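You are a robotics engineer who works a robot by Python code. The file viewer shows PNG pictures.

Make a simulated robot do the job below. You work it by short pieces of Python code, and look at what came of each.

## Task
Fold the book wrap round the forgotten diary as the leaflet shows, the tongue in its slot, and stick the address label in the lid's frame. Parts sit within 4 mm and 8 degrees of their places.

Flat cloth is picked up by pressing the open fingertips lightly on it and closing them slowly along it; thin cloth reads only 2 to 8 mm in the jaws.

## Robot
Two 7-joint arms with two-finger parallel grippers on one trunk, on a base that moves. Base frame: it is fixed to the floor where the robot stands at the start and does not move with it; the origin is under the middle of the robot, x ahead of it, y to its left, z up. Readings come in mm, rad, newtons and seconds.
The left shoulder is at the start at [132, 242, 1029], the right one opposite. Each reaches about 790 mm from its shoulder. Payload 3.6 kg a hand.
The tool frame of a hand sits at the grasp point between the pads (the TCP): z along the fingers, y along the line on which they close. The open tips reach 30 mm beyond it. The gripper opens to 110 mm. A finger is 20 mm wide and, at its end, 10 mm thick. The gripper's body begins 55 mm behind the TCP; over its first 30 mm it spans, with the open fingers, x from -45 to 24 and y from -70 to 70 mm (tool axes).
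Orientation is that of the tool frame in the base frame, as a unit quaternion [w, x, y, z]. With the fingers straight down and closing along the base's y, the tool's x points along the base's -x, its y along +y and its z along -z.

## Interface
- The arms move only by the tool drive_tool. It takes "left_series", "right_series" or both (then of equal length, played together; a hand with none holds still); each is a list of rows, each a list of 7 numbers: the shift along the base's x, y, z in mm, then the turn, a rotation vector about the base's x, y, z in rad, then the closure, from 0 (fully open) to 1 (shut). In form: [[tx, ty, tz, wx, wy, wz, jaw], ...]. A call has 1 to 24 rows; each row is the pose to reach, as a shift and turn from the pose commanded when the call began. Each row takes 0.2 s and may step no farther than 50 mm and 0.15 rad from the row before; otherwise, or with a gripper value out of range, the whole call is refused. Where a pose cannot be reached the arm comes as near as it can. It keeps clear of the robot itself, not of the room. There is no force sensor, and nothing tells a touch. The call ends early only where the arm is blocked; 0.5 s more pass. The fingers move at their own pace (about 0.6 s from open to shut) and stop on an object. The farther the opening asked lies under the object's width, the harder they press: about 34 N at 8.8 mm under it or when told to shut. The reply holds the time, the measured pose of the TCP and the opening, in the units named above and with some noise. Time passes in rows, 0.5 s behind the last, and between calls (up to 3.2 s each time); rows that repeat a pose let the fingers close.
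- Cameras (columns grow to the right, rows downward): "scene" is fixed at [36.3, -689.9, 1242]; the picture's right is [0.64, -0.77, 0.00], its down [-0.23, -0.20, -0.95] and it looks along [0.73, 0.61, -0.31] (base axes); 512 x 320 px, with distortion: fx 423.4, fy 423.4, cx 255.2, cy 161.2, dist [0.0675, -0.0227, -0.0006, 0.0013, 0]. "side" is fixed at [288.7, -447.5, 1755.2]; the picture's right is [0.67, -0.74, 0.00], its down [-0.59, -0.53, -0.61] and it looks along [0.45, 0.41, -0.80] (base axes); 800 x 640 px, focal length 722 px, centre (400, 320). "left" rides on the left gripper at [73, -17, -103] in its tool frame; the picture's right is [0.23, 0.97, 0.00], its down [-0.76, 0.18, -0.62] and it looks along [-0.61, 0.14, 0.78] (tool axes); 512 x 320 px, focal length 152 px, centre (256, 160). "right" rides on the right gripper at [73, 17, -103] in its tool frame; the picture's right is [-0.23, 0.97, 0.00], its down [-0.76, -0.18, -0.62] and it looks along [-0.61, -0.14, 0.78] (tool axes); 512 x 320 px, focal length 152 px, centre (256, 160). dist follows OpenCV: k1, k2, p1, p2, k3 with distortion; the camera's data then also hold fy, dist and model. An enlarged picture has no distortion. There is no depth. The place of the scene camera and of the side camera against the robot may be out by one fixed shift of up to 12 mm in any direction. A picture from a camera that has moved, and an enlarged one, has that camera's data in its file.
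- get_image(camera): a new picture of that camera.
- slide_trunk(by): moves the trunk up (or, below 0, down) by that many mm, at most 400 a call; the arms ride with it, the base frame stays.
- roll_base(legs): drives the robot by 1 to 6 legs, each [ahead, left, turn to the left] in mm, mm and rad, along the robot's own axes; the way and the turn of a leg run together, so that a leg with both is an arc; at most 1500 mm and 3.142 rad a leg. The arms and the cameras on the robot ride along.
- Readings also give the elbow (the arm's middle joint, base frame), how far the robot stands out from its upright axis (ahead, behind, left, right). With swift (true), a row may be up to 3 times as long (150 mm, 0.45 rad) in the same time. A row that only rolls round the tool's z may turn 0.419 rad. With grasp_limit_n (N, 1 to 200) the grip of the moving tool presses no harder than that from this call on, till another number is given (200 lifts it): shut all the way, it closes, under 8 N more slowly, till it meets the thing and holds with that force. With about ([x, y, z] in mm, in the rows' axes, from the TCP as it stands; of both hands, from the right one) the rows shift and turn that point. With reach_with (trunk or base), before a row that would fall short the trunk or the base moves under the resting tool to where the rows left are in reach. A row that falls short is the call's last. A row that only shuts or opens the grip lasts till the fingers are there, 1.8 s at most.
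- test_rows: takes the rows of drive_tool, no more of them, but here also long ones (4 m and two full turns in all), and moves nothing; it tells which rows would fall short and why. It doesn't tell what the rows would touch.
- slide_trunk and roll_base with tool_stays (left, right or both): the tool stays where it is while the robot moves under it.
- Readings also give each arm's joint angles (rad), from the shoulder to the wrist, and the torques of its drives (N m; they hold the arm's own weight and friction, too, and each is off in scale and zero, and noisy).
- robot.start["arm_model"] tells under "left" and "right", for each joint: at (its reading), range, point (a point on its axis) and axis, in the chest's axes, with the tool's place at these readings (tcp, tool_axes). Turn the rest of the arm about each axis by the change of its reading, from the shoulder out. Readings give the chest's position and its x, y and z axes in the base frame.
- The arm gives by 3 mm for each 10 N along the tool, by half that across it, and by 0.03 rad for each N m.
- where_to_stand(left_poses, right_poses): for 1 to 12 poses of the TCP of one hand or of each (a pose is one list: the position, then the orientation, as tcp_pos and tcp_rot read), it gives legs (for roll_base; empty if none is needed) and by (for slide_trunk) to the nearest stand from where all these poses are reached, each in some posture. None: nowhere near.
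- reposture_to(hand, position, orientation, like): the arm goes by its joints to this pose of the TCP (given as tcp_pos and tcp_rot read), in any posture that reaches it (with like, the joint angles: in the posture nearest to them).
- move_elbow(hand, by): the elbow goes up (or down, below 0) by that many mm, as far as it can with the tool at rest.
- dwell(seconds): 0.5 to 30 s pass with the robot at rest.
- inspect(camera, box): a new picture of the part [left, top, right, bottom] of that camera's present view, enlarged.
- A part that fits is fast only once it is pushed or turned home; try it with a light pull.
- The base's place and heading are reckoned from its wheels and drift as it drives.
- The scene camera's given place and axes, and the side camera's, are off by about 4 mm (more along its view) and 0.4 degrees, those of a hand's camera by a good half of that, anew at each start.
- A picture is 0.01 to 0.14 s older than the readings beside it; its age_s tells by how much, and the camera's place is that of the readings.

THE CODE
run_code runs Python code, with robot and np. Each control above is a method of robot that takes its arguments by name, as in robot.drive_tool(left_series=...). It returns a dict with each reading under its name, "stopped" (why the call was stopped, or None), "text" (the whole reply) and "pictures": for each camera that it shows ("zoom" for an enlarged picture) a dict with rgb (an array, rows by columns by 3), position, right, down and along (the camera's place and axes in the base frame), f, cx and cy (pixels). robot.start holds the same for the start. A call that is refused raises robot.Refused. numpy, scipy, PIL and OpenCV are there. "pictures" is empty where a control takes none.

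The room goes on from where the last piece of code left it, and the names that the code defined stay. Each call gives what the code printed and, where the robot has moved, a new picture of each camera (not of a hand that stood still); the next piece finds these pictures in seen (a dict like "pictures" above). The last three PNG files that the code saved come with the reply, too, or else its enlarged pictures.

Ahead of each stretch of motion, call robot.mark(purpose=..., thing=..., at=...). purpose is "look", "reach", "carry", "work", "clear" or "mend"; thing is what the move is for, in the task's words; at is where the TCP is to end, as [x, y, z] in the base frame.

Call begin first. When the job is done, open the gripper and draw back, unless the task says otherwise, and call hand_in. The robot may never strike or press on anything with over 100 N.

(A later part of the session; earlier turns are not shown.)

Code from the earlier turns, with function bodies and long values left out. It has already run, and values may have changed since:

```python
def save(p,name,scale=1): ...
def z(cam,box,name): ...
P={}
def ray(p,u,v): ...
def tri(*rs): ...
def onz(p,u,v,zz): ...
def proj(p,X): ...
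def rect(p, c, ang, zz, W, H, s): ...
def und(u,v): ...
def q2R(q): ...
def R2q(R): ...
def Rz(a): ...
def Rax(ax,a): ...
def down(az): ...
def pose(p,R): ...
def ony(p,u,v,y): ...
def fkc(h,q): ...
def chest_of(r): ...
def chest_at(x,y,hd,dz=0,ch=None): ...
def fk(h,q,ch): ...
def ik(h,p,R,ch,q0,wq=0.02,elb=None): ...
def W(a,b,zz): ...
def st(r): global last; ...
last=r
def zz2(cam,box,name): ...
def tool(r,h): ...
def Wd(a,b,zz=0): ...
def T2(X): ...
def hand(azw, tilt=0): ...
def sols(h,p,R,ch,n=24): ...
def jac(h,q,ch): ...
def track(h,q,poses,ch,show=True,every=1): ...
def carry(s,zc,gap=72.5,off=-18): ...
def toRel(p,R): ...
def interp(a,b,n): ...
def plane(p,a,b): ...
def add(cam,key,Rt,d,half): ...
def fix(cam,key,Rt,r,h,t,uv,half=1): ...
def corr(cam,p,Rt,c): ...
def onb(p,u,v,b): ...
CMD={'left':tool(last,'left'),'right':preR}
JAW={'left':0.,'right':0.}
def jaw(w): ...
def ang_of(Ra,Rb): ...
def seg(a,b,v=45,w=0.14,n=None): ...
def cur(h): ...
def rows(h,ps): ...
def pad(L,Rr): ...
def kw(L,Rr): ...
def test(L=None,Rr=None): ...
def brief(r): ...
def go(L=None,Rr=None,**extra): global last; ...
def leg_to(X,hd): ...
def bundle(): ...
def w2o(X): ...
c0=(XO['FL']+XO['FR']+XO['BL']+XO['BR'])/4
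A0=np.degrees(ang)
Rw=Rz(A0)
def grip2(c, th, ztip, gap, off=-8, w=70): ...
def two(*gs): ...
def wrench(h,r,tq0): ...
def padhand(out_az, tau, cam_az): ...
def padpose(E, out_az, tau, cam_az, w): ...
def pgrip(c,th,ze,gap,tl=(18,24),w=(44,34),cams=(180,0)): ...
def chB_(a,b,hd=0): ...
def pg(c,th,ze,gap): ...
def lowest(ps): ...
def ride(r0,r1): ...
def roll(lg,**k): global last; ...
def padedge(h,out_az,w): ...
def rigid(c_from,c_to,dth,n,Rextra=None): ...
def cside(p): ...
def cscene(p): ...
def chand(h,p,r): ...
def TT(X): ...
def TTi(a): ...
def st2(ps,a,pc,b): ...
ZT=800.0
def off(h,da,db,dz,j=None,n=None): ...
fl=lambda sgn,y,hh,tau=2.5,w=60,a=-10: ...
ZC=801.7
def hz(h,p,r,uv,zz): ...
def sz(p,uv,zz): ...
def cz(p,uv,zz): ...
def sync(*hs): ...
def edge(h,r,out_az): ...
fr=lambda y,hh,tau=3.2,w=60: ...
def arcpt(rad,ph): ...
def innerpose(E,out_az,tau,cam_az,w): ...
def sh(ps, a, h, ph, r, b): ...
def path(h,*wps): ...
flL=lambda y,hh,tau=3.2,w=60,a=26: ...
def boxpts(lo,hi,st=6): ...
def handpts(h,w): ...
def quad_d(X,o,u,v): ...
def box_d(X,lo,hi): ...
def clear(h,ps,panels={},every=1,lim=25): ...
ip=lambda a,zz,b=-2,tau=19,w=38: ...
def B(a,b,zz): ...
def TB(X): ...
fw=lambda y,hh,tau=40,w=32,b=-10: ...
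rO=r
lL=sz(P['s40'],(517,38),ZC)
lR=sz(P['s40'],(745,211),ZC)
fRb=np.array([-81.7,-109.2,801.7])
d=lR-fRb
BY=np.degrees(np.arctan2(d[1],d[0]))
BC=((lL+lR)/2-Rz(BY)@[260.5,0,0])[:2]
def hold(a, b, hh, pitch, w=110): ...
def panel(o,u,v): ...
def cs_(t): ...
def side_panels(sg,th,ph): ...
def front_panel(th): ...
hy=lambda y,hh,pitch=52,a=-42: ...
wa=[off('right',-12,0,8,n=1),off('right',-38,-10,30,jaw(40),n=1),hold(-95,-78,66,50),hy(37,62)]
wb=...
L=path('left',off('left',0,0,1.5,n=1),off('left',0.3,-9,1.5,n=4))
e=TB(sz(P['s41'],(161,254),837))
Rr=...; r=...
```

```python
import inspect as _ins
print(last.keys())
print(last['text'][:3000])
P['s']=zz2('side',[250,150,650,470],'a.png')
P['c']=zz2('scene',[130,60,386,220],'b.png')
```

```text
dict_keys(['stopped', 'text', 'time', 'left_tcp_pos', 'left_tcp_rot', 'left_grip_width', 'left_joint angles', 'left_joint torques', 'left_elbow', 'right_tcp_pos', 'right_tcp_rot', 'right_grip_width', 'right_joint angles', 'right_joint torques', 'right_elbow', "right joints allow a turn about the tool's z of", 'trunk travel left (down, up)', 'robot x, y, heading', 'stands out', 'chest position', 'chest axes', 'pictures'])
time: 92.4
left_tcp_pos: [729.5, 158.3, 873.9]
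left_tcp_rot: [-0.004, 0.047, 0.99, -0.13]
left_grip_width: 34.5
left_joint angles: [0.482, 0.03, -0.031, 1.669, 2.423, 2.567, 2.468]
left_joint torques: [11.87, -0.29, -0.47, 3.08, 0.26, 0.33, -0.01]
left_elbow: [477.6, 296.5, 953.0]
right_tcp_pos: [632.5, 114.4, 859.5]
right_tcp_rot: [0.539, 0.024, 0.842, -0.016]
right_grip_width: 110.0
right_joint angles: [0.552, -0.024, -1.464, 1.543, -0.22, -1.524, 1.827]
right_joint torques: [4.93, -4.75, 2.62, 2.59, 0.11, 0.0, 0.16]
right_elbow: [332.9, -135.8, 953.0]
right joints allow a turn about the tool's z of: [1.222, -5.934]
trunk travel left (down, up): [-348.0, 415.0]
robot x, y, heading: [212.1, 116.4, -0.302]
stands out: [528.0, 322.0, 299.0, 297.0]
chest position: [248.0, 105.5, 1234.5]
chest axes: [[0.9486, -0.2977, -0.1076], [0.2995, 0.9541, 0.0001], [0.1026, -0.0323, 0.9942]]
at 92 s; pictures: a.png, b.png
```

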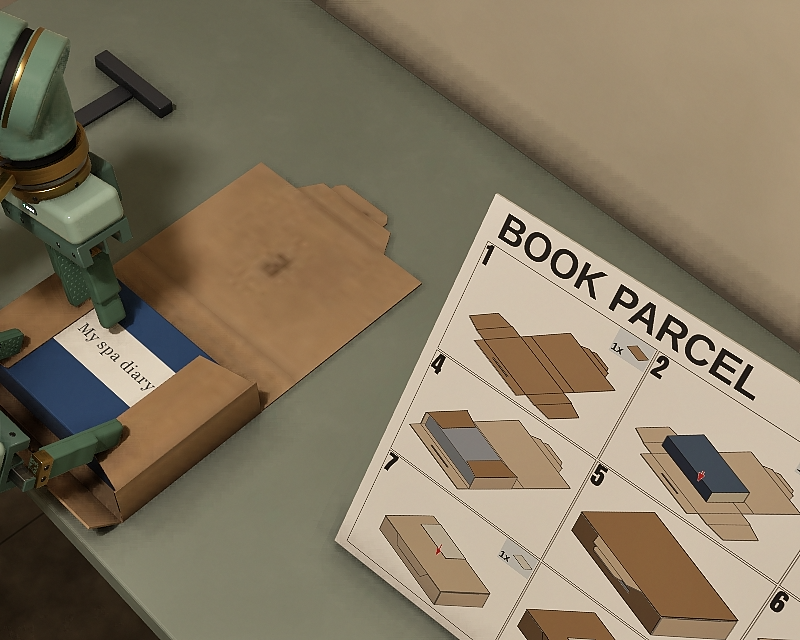

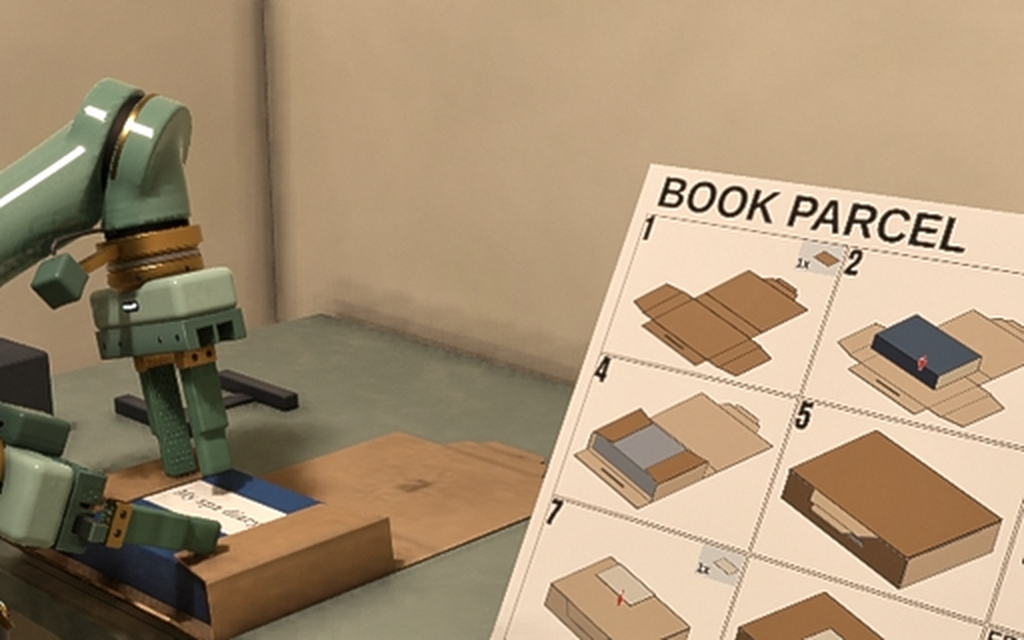

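```python
P['s']=zz2('side',[0,0,800,640],'a.png')
P['c']=zz2('scene',[256,100,512,320],'b.png')
P['s2']=zz2('side',[400,330,720,640],'c.png')
```

```text
at 92 s; pictures: a.png, b.png, c.png
```

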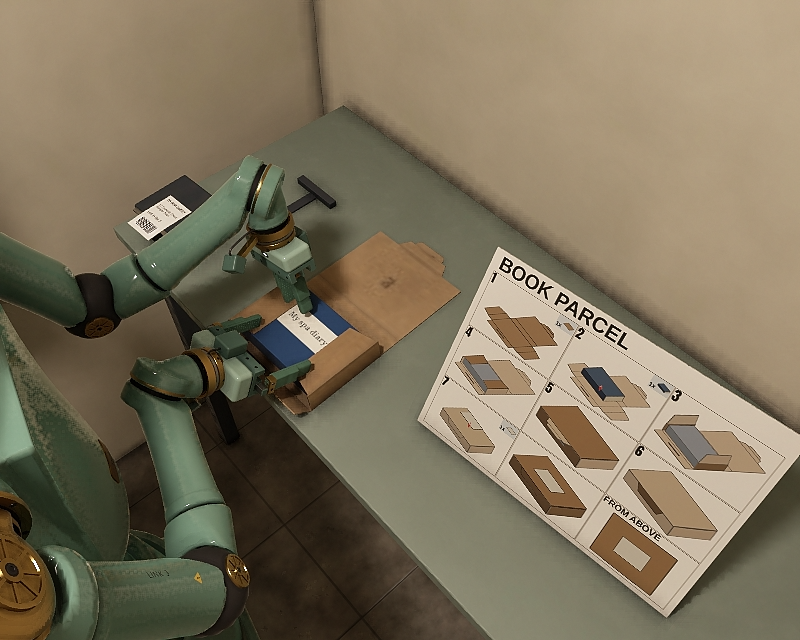

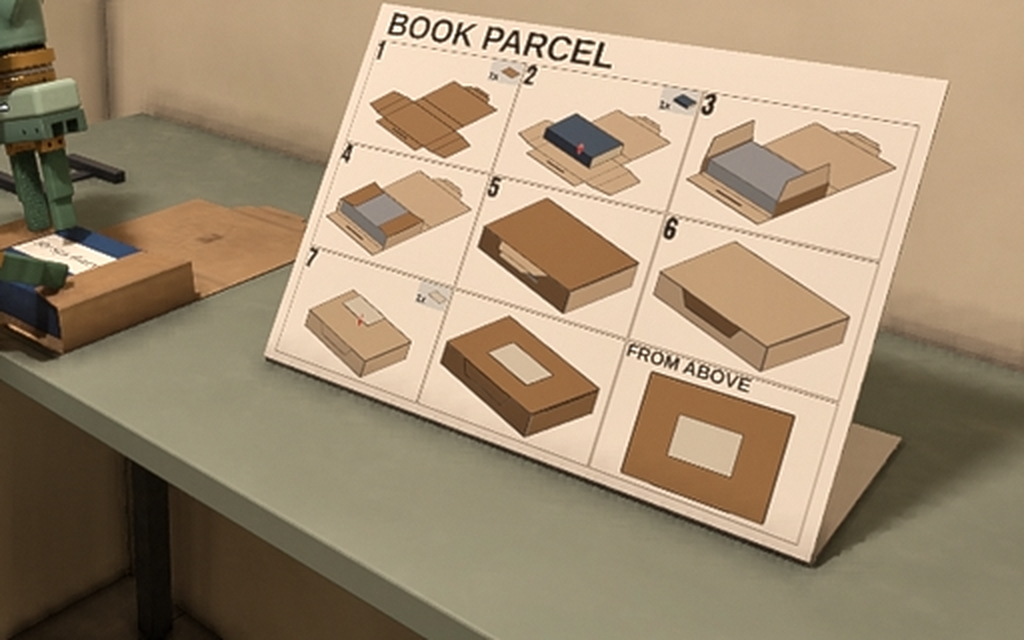

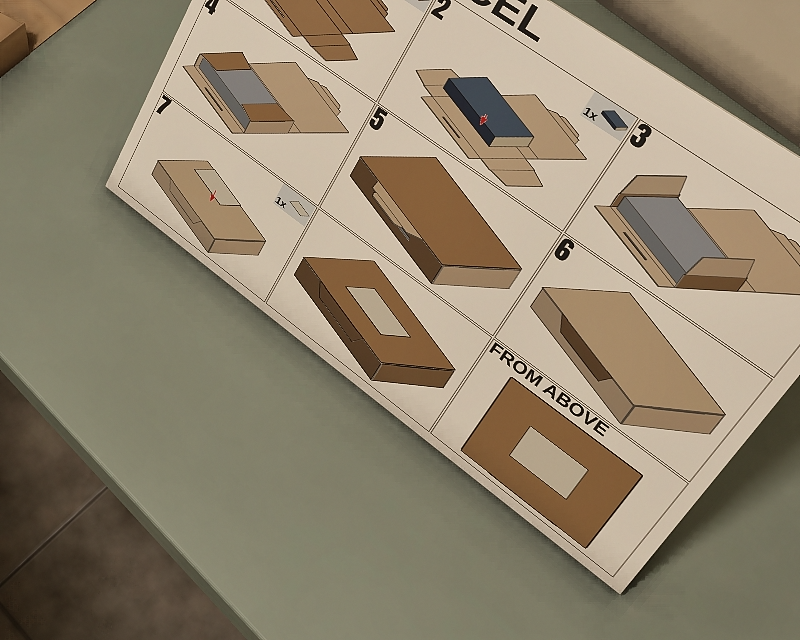

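```python
P['s']=zz2('side',[310,220,470,348],'a.png')
P['l']=zz2('left',[0,0,512,320],'b.png')
P['r']=zz2('right',[0,0,512,320],'c.png')
print(CMD, JAW)
print(T2(np.array(last['left_tcp_pos'])), TB(T2(np.array(last['left_tcp_pos']))))
print(T2(np.array(last['right_tcp_pos'])), TB(T2(np.array(last['right_tcp_pos']))))
import dis
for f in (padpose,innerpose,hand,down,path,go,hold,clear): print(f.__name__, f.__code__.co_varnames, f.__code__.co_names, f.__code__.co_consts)
```

```text
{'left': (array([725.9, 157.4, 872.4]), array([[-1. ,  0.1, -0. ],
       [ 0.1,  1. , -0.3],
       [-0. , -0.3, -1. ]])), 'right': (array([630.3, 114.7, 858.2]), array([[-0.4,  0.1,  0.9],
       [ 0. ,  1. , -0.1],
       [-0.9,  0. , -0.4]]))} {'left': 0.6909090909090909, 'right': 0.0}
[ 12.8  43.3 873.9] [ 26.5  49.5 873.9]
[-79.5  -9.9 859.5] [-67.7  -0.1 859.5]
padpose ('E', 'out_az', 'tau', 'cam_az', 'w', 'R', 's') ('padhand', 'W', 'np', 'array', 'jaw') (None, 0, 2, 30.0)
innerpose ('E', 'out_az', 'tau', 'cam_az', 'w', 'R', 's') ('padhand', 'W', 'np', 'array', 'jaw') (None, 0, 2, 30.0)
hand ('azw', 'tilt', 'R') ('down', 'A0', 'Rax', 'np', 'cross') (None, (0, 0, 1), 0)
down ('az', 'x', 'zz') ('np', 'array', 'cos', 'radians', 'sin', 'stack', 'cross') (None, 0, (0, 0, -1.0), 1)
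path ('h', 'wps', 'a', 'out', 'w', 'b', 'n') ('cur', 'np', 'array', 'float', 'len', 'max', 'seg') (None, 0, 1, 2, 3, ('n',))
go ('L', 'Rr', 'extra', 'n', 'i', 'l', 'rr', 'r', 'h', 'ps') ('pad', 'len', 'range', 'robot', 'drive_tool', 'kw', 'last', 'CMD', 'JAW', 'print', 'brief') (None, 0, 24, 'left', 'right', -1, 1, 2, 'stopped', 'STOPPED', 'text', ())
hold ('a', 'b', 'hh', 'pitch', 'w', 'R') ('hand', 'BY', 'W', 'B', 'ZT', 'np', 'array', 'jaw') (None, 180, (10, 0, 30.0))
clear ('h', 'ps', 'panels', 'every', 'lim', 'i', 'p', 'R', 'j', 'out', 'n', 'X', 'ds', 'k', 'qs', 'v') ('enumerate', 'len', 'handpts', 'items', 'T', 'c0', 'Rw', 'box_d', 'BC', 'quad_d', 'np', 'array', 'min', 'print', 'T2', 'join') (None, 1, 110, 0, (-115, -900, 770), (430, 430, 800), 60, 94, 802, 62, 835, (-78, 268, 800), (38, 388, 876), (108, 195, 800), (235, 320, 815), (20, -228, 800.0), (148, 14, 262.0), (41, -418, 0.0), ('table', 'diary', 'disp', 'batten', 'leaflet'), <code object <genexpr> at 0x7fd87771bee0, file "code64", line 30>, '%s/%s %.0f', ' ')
at 92 s; pictures: a.png, b.png, c.png
```

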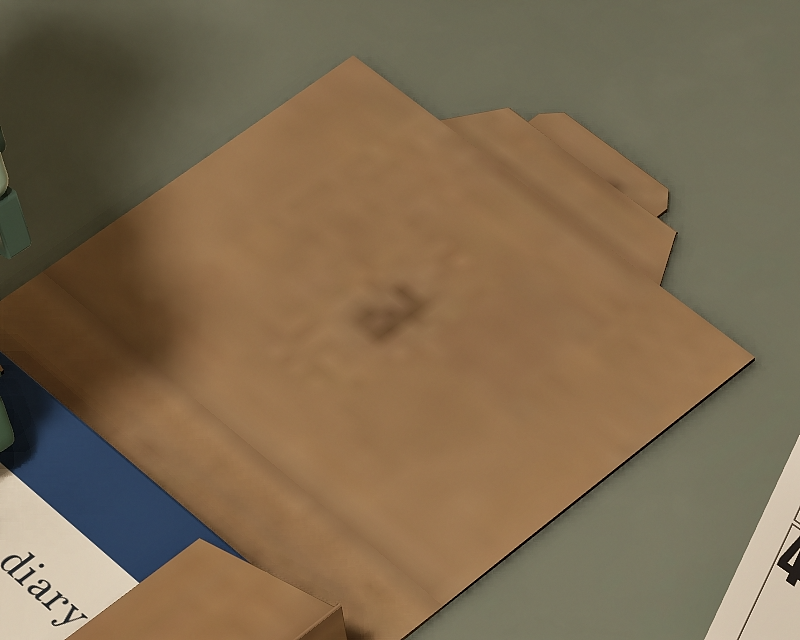

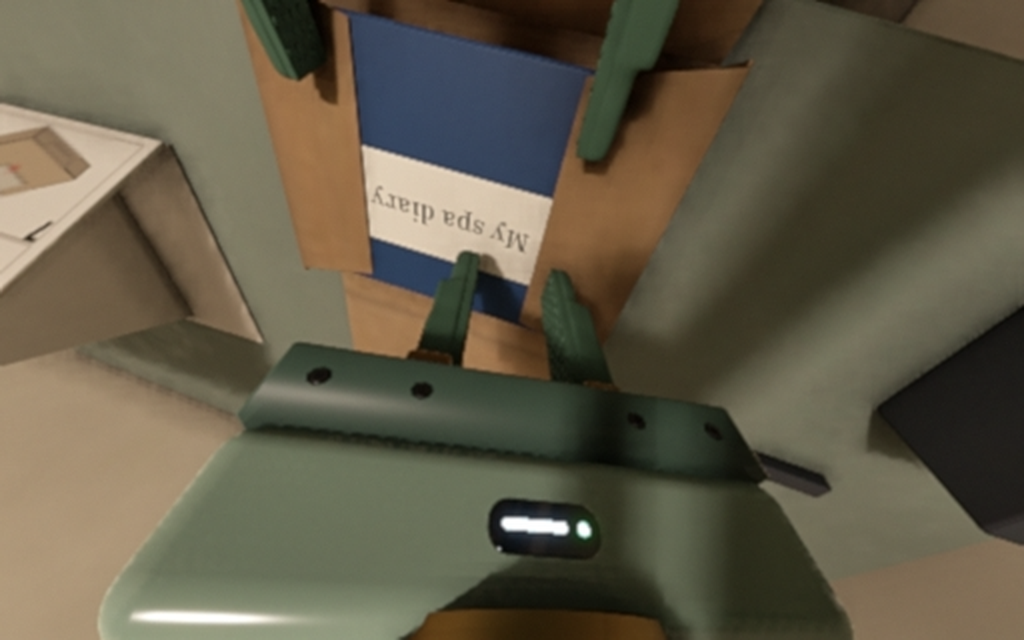

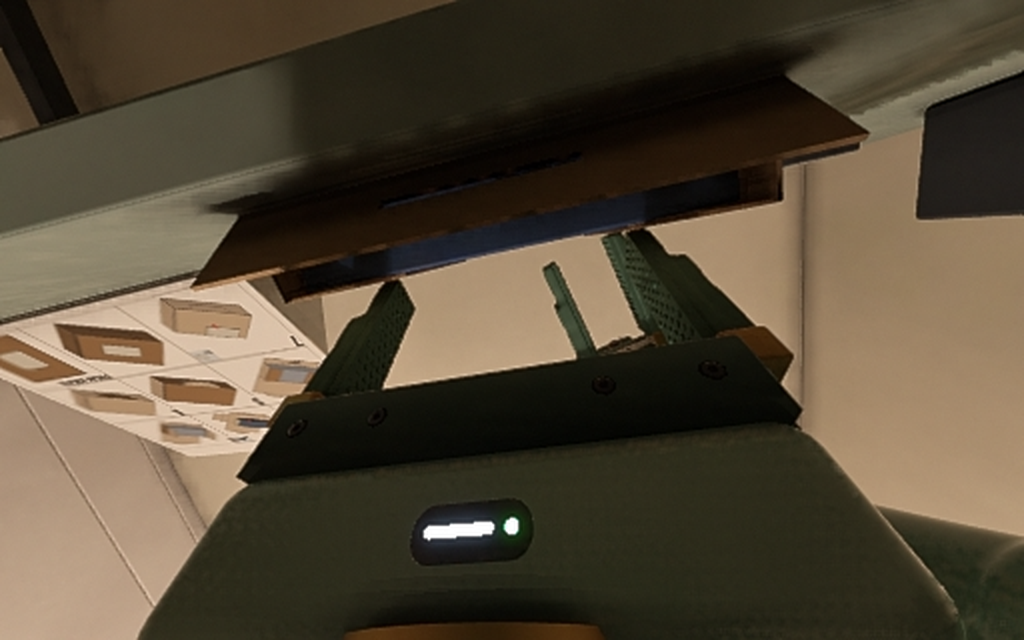

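```python
np.set_printoptions(precision=2,suppress=True)
for n,uv in dict(FL=(353,56),FR=(755,358),tl=(443,120),tr=(661,286),fl=(509,108),fr=(677,232),e1=(0,300),e2=(402,639),tipl=(564,113),tipr=(668,188)).items():
    X=sz(P['s'],uv,ZC); print(n,X,TB(X))
print(BC,BY,A0,c0)
p,R,j=padpose(B(150,106,803),90+BY,3,180+BY,34)
print(T2(p),np.round(R,2),j)
print(np.round(Rw,3))
print(handpts(34 if False else jaw(34)).keys() if True else '')
```

```text
FL [245.03 102.68 801.7 ] [260.84  99.9  801.7 ]
FR [252.45 -96.22 801.7 ] [260.59 -99.14 801.7 ]
tl [247.97  57.09 801.7 ] [262.02  54.23 801.7 ]
tr [251.24 -51.62 801.7 ] [261.1  -54.52 801.7 ]
fl [269.57  45.51 801.7 ] [283.16  41.83 801.7 ]
fr [272.79 -37.56 801.7 ] [283.18 -41.31 801.7 ]
e1 [ 77.74  96.82 801.7 ] [ 93.45 100.48 801.7 ]
e2 [  85.38 -102.54  801.7 ] [ 93.41 -99.02 801.7 ]
tipl [282.57  30.43 801.7 ] [295.57  26.26 801.7 ]
tipr [284.95 -20.63 801.7 ] [295.98 -24.85 801.7 ]
[-11.77  -7.19] 2.2071711885951686 -5.637186765445386 [712.54 116.49 801.79]
[134.63  89.11 833.85] [[-1.    0.06 -0.  ]
 [ 0.06  1.   -0.05]
 [-0.   -0.05 -1.  ]] 0.6909090909090909
[[ 0.99  0.1   0.  ]
 [-0.1   0.99 -0.  ]
 [-0.    0.    1.  ]]
Traceback (most recent call last):
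  File "code86", line 8, in <module>
    print(handpts(34 if False else jaw(34)).keys() if True else '')
          ~~~~~~~^^^^^^^^^^^^^^^^^^^^^^^^^^
TypeError: handpts() missing 1 required positional argument: 'w'
at 92 s; pictures: none, as the robot has not moved
```

```python
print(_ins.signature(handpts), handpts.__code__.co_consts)
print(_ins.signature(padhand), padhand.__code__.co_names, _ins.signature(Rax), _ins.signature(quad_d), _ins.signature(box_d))
for a in (140,150,160,170,180):
    wps=[off('left',10,5,25), padpose(B(a,106,830),90+BY,3,180+BY,34), padpose(B(a,106,801),90+BY,3,180+BY,34)]
    ps=path('left',*wps)
    r=robot.test_rows(**kw(ps,None)); print(a,len(ps),r['text'][:400])
q=np.array(last['left_joint angles'])
wps=[off('left',10,5,25), padpose(B(150,106,830),90+BY,3,180+BY,34), padpose(B(150,106,801),90+BY,3,180+BY,34)]
ps=path('left',*wps)
track('left',q,ps,chest_of(last))
```

```text
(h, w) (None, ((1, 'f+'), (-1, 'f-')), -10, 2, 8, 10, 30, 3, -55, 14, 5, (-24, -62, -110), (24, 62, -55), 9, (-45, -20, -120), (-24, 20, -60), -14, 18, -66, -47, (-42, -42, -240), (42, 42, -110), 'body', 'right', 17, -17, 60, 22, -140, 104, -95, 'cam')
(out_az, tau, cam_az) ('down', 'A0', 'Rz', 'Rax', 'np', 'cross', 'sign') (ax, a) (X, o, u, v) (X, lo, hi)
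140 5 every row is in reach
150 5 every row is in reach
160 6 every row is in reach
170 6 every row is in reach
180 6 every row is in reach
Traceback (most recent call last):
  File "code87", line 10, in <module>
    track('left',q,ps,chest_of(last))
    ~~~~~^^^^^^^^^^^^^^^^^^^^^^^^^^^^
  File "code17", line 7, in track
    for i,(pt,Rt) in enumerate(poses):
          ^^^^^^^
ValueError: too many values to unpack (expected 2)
at 92 s; pictures: scene, side
```

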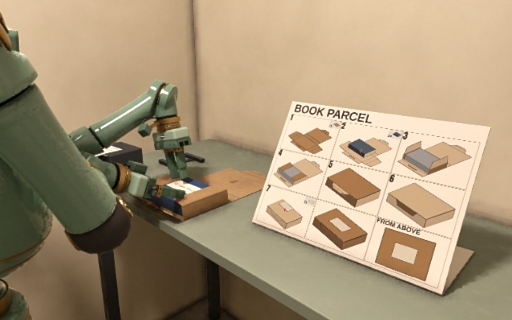

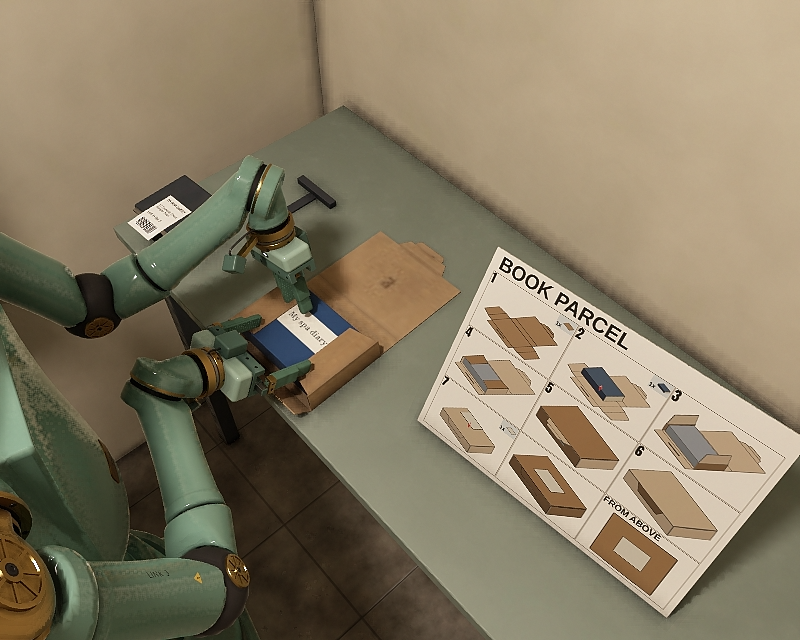

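```python
def trk(h,ps,every=1,q=None):
    q=np.array(last[h+'_joint angles']) if q is None else q
    return track(h,q,[(p[0],p[1]) for p in ps],chest_of(last),True,every)
for a in (160,180,200):
    wps=[off('left',10,5,25), padpose(B(a,106,830),90+BY,3,180+BY,34), padpose(B(a,106,801),90+BY,3,180+BY,34)]
    ps=path('left',*wps)
    print(a, robot.test_rows(**kw(ps,None))['text'][:300])
    o=trk('left',ps,3)
print(o)
```

```text
160 every row is in reach
l 0 err 0.0 [ 0.54  0.09 -0.07  1.67  2.43  2.66  2.45] elb [-234.34  169.95  962.38] wr [  19.31   96.26 1080.92]
l 3 err 0.0 [0.82 0.02 0.07 1.11 2.4  2.27 2.51] elb [-170.6   138.06 1015.12] wr [ 112.87   98.78 1058.96]
l 5 err 0.0 [ 0.97 -0.    0.18  0.72  2.45  1.9   2.66] elb [-142.32  128.77 1050.62] wr [ 144.25   99.47 1021.61]
180 every row is in reach
l 0 err 0.0 [ 0.54  0.09 -0.07  1.67  2.43  2.66  2.45] elb [-234.34  169.95  962.38] wr [  19.31   96.26 1080.92]
l 3 err 0.0 [0.88 0.01 0.1  1.   2.41 2.19 2.53] elb [-158.14  133.5  1029.56] wr [ 127.86   99.36 1058.96]
l 5 err 0.0 [1.15 0.02 0.25 0.37 2.49 1.67 2.76] elb [-112.83  132.45 1099.25] wr [ 164.23  100.24 1021.61]
200 left hand would fall short: row 5, 6 (row 5: the arm is stretched; short by 9.0 mm and 0.017 rad; the last pose is in reach with the trunk moved by -100.0 mm; with reach_with the robot looks for a place from which the rows are in reach)
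l 0 err 0.0 [ 0.54  0.09 -0.07  1.67  2.43  2.66  2.45] elb [-234.34  169.95  962.38] wr [  19.31   96.26 1080.92]
l 3 err 0.0 [0.95 0.01 0.14 0.87 2.43 2.1  2.56] elb [-144.83  130.17 1046.86] wr [ 142.85   99.93 1058.96]
l 5 err 13.4 [1.17 0.04 0.2  0.34 2.56 1.6  2.8 ] elb [-109.9   135.59 1104.57] wr [ 166.54  103.14 1024.84]
[1.17 0.04 0.2  0.34 2.56 1.6  2.8 ]
at 92 s; pictures: scene, side
```

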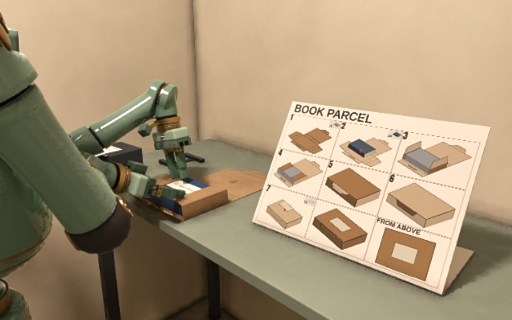

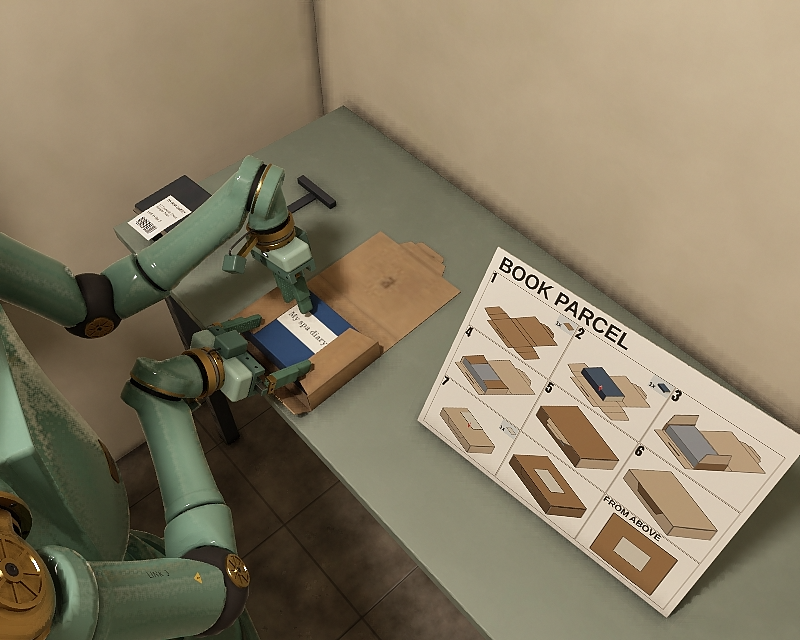

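```python
AL=162
pe=lambda a,b,z,tau,w: padpose(B(a,b,z),90+BY,tau,180+BY,w)
wps=[pe(50,76,856,13,42), pe(105,96,852,8,54), pe(AL-8,105,822,4,60), pe(AL,106,803.5,3,60)]
ps=path('left',*wps)
clear('left',ps,{'lwall':side_panels(1,90,90)[0] if False else panel(B(-72,100,801),B(72,100,801)-B(-72,100,801),np.array([0,0,37.]))},lim=20) if False else None
robot.mark(purpose='reach',thing="the book wrap's lid",at=list(map(float,ps[-1][0])))
r=go(ps,None)
print(TB(edge('left',last,90+BY)) if np.ndim(edge('left',last,90+BY))==1 else edge('left',last,90+BY))
print(np.array(last['left_tcp_pos'])-CMD['left'][0])
P['l']=zz2('left',[156,60,356,185],'a.png')
P['s']=zz2('side',[290,220,450,348],'b.png')
```

```text
left tcp [148.34  77.66 833.8 ] dev [ 1.22  1.06 -1.23] rot dev 0.3 w 59.5 [ 1.   -0.05  0.26  0.68  2.36  1.87  2.67] elb [-135.26  116.69 1056.8 ]
right tcp [-79.14 -10.01 859.4 ] dev [ 2.54 -0.13  1.16] rot dev 0.3 w 110.0 [ 0.55 -0.02 -1.47  1.54 -0.22 -1.52  1.83] elb [-348.86 -289.86  952.8 ]
[163.08 106.77 802.29]
[ 1.32  0.93 -1.23]
at 95 s; pictures: scene, left, side, a.png, b.png
```

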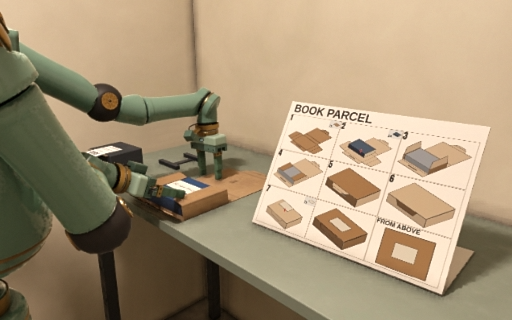

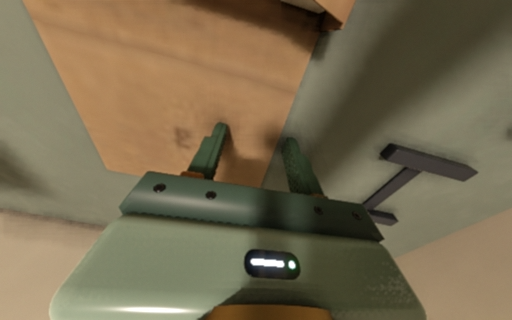

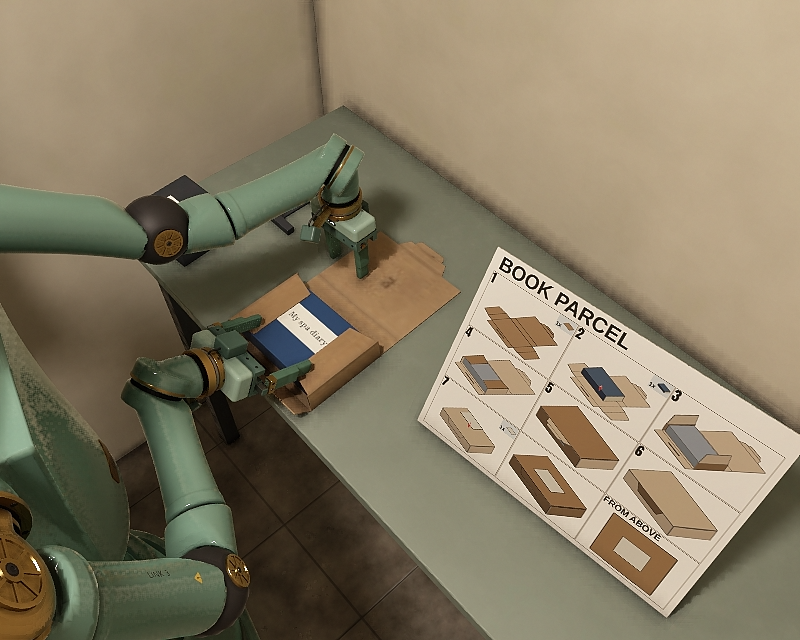

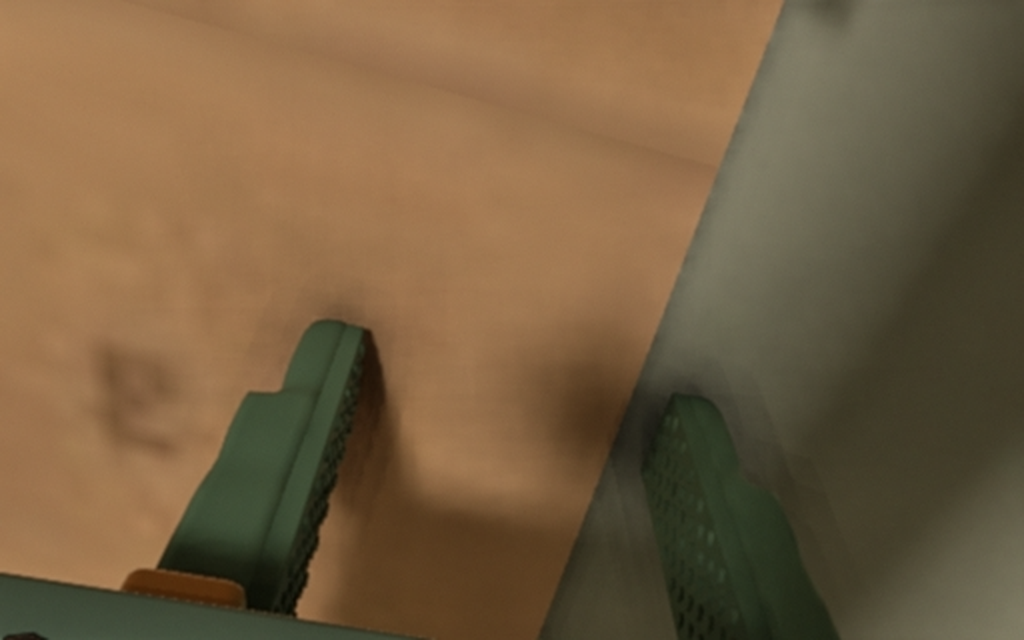

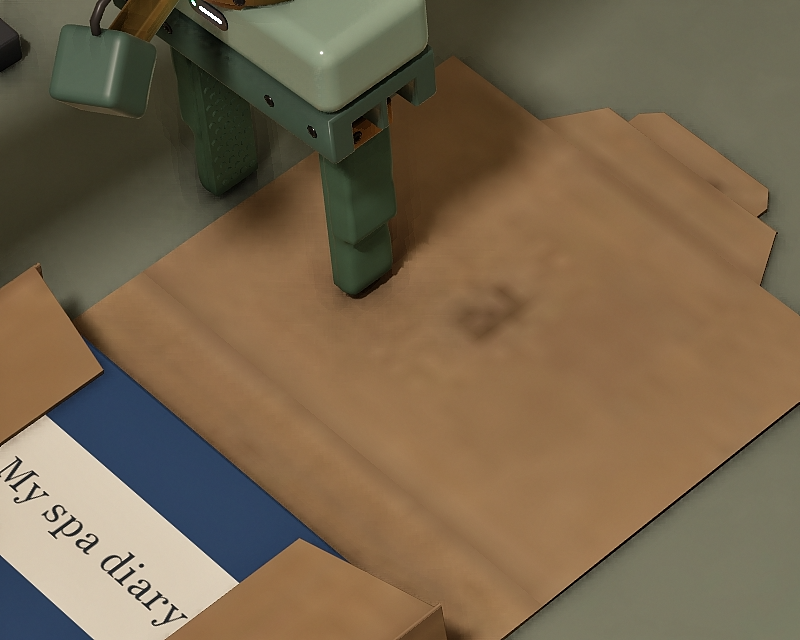

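```python
robot.mark(purpose='work',thing="the book wrap's lid",at=list(map(float,pe(AL,103.5,801.2,3,60)[0])))
p,R,j=pe(AL,103.5,801.2,3,60)
ps=[(p,R,j),(p,R,jaw(30))]
r=go(ps,None,grasp_limit_n=1.5)
print(TB(edge('left',last,90+BY)), last['left_grip_width'])
P['l']=zz2('left',[156,60,356,185],'a.png')
P['s']=zz2('side',[290,220,450,348],'b.png')
for n,uv in dict(FL=(453,56),).items(): print(TB(sz(P['s'],uv,ZC)))
```

```text
left tcp [149.77  75.39 830.6 ] dev [ 2.56  1.28 -2.13] rot dev 0.5 w 30.5 [ 1.   -0.05  0.27  0.66  2.36  1.85  2.68] elb [-138.35  111.36 1061.2 ]
right tcp [-79.14 -10.01 859.4 ] dev [ 2.54 -0.13  1.16] rot dev 0.3 w 110.0 [ 0.55 -0.02 -1.47  1.54 -0.22 -1.52  1.83] elb [-348.86 -289.86  952.8 ]
[164.54  89.97 799.85] 30.5
[260.84  99.9  801.7 ]
at 97 s; pictures: scene, left, side, a.png, b.png
```

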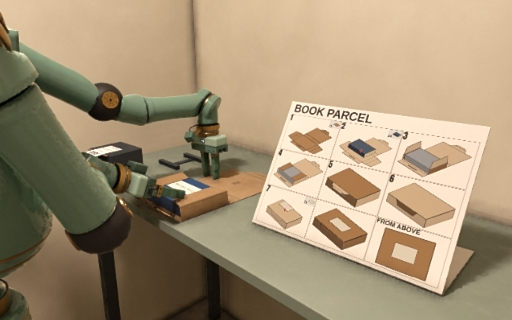

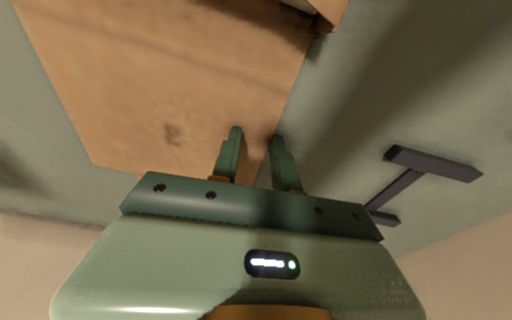

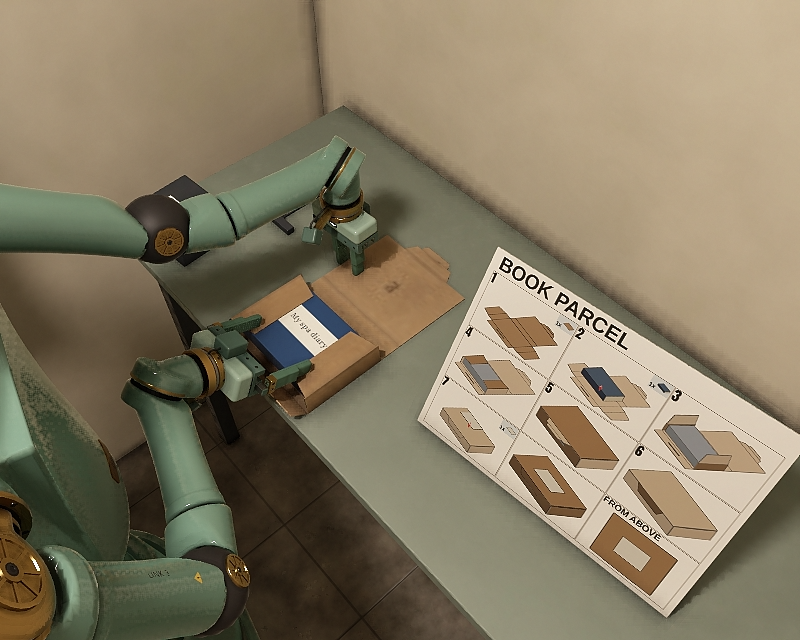

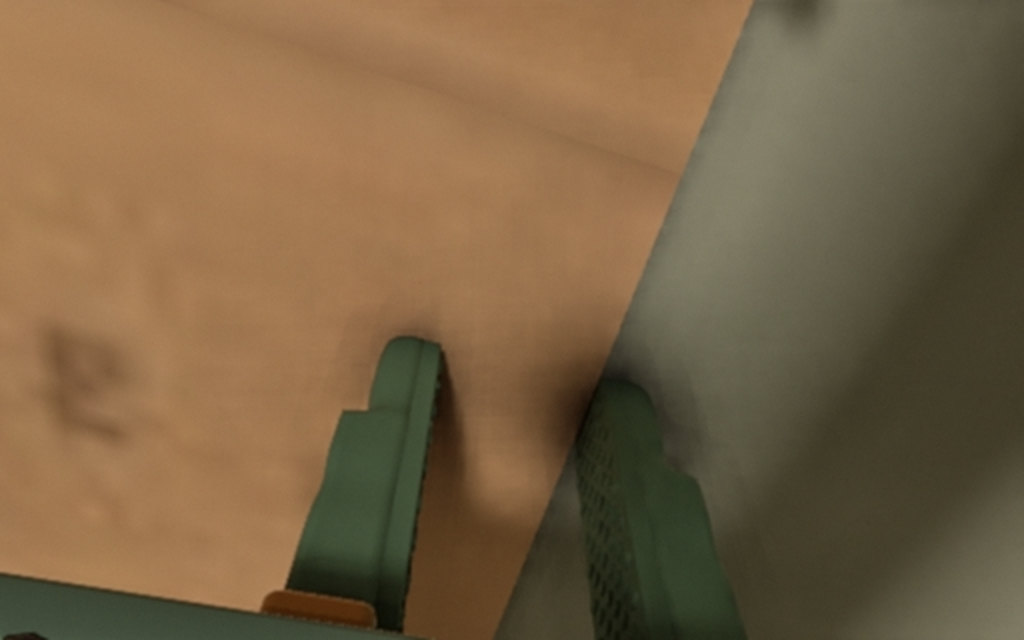

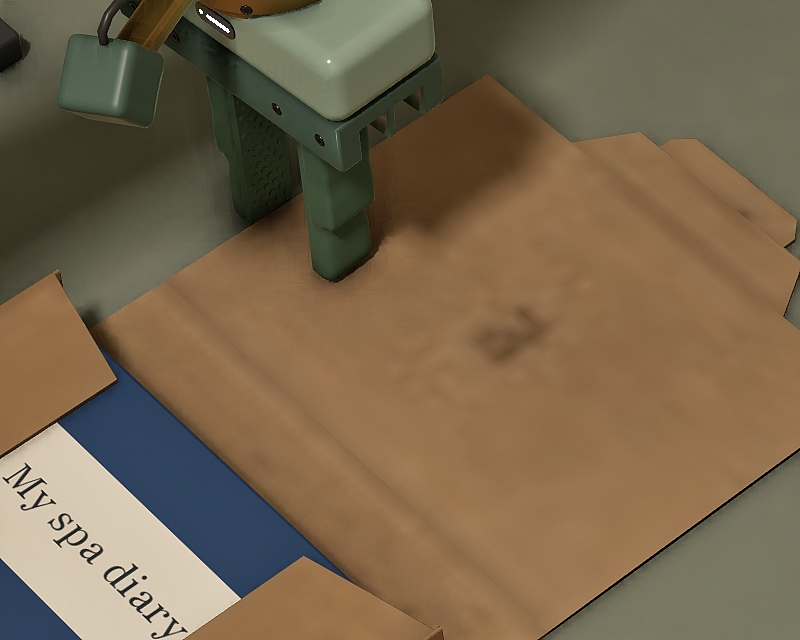

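```python
def fitbox(pts):
    # pts: list of (table xy, box xy)
    X=np.array([p[0][:2] for p in pts]); Y=np.array([p[1] for p in pts],float)
    xm,ym=X.mean(0),Y.mean(0); H=(Y-ym).T@(X-xm)
    th=np.arctan2(H[0,1]-H[1,0],H[0,0]+H[1,1]); Rr=np.array([[np.cos(th),-np.sin(th)],[np.sin(th),np.cos(th)]])
    c=xm-Rr@ym; print('res',np.round((Y@Rr.T+c)-X,1).tolist()); return c,np.degrees(th)
pts=[(sz(P['s'],(488,74),ZC),(260.7,99.7)),(sz(P['s'],(578,141),ZC),(261.5,54.3)),(sz(P['s'],(783,316),ZC),(261.2,-54.4)),(sz(P['s'],(640,133),ZC),(283.2,41.7))]
print(fitbox(pts))
for uv in [(800,450),(541,639),(95,328),(488,74)]: print(sz(P['s'],uv,ZC))
a_=sz(P['s'],(488,74),ZC)-sz(P['s'],(95,328),ZC); print(np.degrees(np.arctan2(a_[1],a_[0])))
a_=sz(P['s'],(800,450),ZC)-sz(P['s'],(541,639),ZC); print(np.degrees(np.arctan2(a_[1],a_[0])))
P['s']=zz2('side',[210,280,390,424],'b.png')
```

```text
res [[0.3, -0.1], [-1.4, 0.7], [0.0, -0.5], [1.1, -0.1]]
(array([-13.14,  -9.28]), np.float64(-0.6993239783397047))
[ 210.54 -111.96  801.7 ]
[  94.66 -110.95  801.7 ]
[ 68.71  88.02 801.7 ]
[248.48  87.37 801.7 ]
-0.20866533314650504
-0.49885078412625194
at 97 s; pictures: b.png
```

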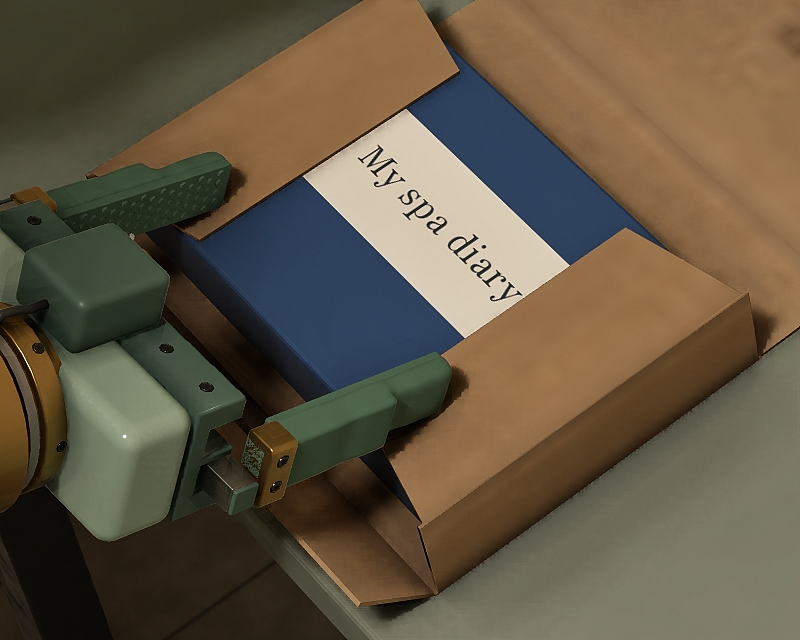

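```python
BC=np.array([-13.0,-9.8]); BY=-0.4
print(B(0,0,800), TB(edge('left',last,90+BY)))
def bdir(v): # box-frame direction -> base frame
    return W(*B(*v))-W(*B(0,0,0))
def lidpad(E,tau,pitch,w,yaw=0,fn=padpose):
    p,R,j=fn(B(*E),90+BY+yaw,tau,180+BY+yaw,w)
    e=W(*B(*E)); Q=Rax(-bdir((0,1,0)),pitch)
    return e+Q@(p-e),Q@R,j
# check Rax units
print(np.round(Rax(np.array([0,0,1.]),90),2))
pc,Rc=CMD['left']; Ec=TB(T2(pc+Rc@np.array([0,15,30.]))); print('cmd edge',Ec, np.round(Rc[:,1],2))
def link(t1,s=51,k=0.55):
    a,b=np.radians(t1),np.radians(t1*(1+k))
    return 40*np.cos(a)+s*np.cos(b)-(40+s), 40*np.sin(a)+s*np.sin(b), t1*(1+k)
LP=[]
for t1,tau,db,yaw in [(0.3,5,-1,2.0),(1.0,8,-1.8,1.5),(2.4,13,-2.6,1),(4.8,19,-3.4,0),(9,24,-4.2,-0.5),(15,27,-4.8,-1),(22,29,-5.4,-1),(30,30,-6,-1),(38,30,-6.5,-1)]:
    da,dh,ph=link(t1)
    LP.append(lidpad((Ec[0]+da,Ec[1]+db,Ec[2]+dh),tau,min(ph,50),30,yaw))
    print(t1,round(da,1),round(dh,1),round(ph,1))
ps=path('left',*LP); print(len(ps))
print(robot.test_rows(**kw(ps,None))['text'])
o=trk('left',ps,2)
lfl=(B(-72,50,838),B(72,50,838)-B(-72,50,838),B(-72,101,838)-B(-72,50,838))
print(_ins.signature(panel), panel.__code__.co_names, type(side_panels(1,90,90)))
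print(side_panels(1,90,90))
```

```text
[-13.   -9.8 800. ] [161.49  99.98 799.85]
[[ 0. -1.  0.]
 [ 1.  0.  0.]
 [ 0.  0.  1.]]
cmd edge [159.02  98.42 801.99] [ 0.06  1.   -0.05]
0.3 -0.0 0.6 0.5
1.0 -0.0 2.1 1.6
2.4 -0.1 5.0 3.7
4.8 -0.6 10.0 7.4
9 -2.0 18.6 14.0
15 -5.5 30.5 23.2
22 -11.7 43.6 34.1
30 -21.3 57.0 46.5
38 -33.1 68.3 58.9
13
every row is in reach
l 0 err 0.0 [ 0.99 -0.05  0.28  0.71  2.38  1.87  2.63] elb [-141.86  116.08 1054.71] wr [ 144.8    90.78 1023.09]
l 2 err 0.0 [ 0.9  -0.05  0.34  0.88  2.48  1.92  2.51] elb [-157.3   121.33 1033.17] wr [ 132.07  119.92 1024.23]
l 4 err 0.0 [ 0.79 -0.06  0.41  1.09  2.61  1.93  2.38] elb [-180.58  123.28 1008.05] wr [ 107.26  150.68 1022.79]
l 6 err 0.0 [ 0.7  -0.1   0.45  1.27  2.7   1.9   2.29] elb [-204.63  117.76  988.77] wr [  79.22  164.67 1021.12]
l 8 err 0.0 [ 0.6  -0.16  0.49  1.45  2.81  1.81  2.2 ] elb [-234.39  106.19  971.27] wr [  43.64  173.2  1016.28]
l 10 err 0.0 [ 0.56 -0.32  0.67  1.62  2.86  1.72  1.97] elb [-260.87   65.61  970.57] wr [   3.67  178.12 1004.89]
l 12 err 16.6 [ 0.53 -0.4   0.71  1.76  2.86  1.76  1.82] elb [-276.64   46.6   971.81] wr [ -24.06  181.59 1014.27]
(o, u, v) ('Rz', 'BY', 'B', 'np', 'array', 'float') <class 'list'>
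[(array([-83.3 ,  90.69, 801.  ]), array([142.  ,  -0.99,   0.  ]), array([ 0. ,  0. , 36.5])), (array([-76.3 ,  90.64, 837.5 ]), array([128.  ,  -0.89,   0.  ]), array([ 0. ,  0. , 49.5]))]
at 97 s; pictures: scene, side
```

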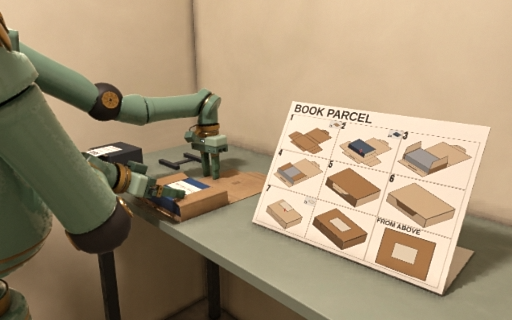

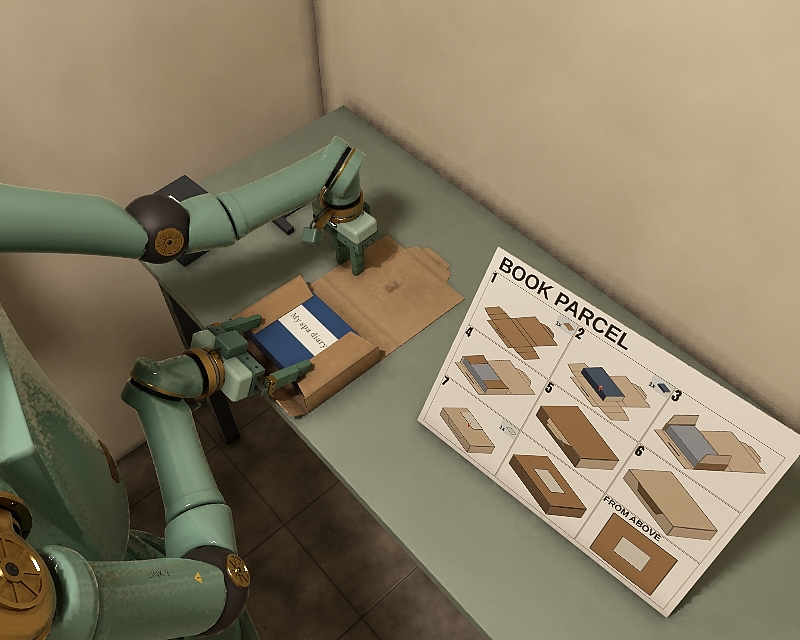

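```python
LP=[]
for t1,tau,db,yaw in [(0.3,5,-1,2.0),(1.0,8,-1.8,1.5),(2.4,13,-2.6,1),(4.8,18,-3.4,0),(9,22,-4.2,-0.5),(15,23,-4.8,-1),(22,23,-5.4,-1),(30,23,-6,-1),(38,23,-6.5,-1)]:
    da,dh,ph=link(t1)
    LP.append(lidpad((Ec[0]+da,Ec[1]+db,Ec[2]+dh),tau,min(ph,50),30,yaw))
ps=path('left',*LP[:5])
r=go(ps,None)
print(TB(edge('left',last,90+BY)), last['left_grip_width'])
P['l']=zz2('left',[156,60,356,185],'a.png')
P['s']=zz2('side',[270,200,490,376],'b.png')
```

```text
left tcp [139.7   81.73 853.1 ] dev [3.13 1.02 0.12] rot dev 0.5 w 30.3 [ 0.77 -0.12  0.48  1.18  2.57  1.9   2.32] elb [-190.33  111.66 1004.1 ]
right tcp [-79.13 -10.11 859.4 ] dev [ 2.55 -0.23  1.16] rot dev 0.3 w 110.0 [ 0.55 -0.02 -1.47  1.54 -0.22 -1.52  1.83] elb [-349.42 -291.32  957.  ]
[160.35  95.42 820.65] 30.3
at 98 s; pictures: scene, left, side, a.png, b.png
```

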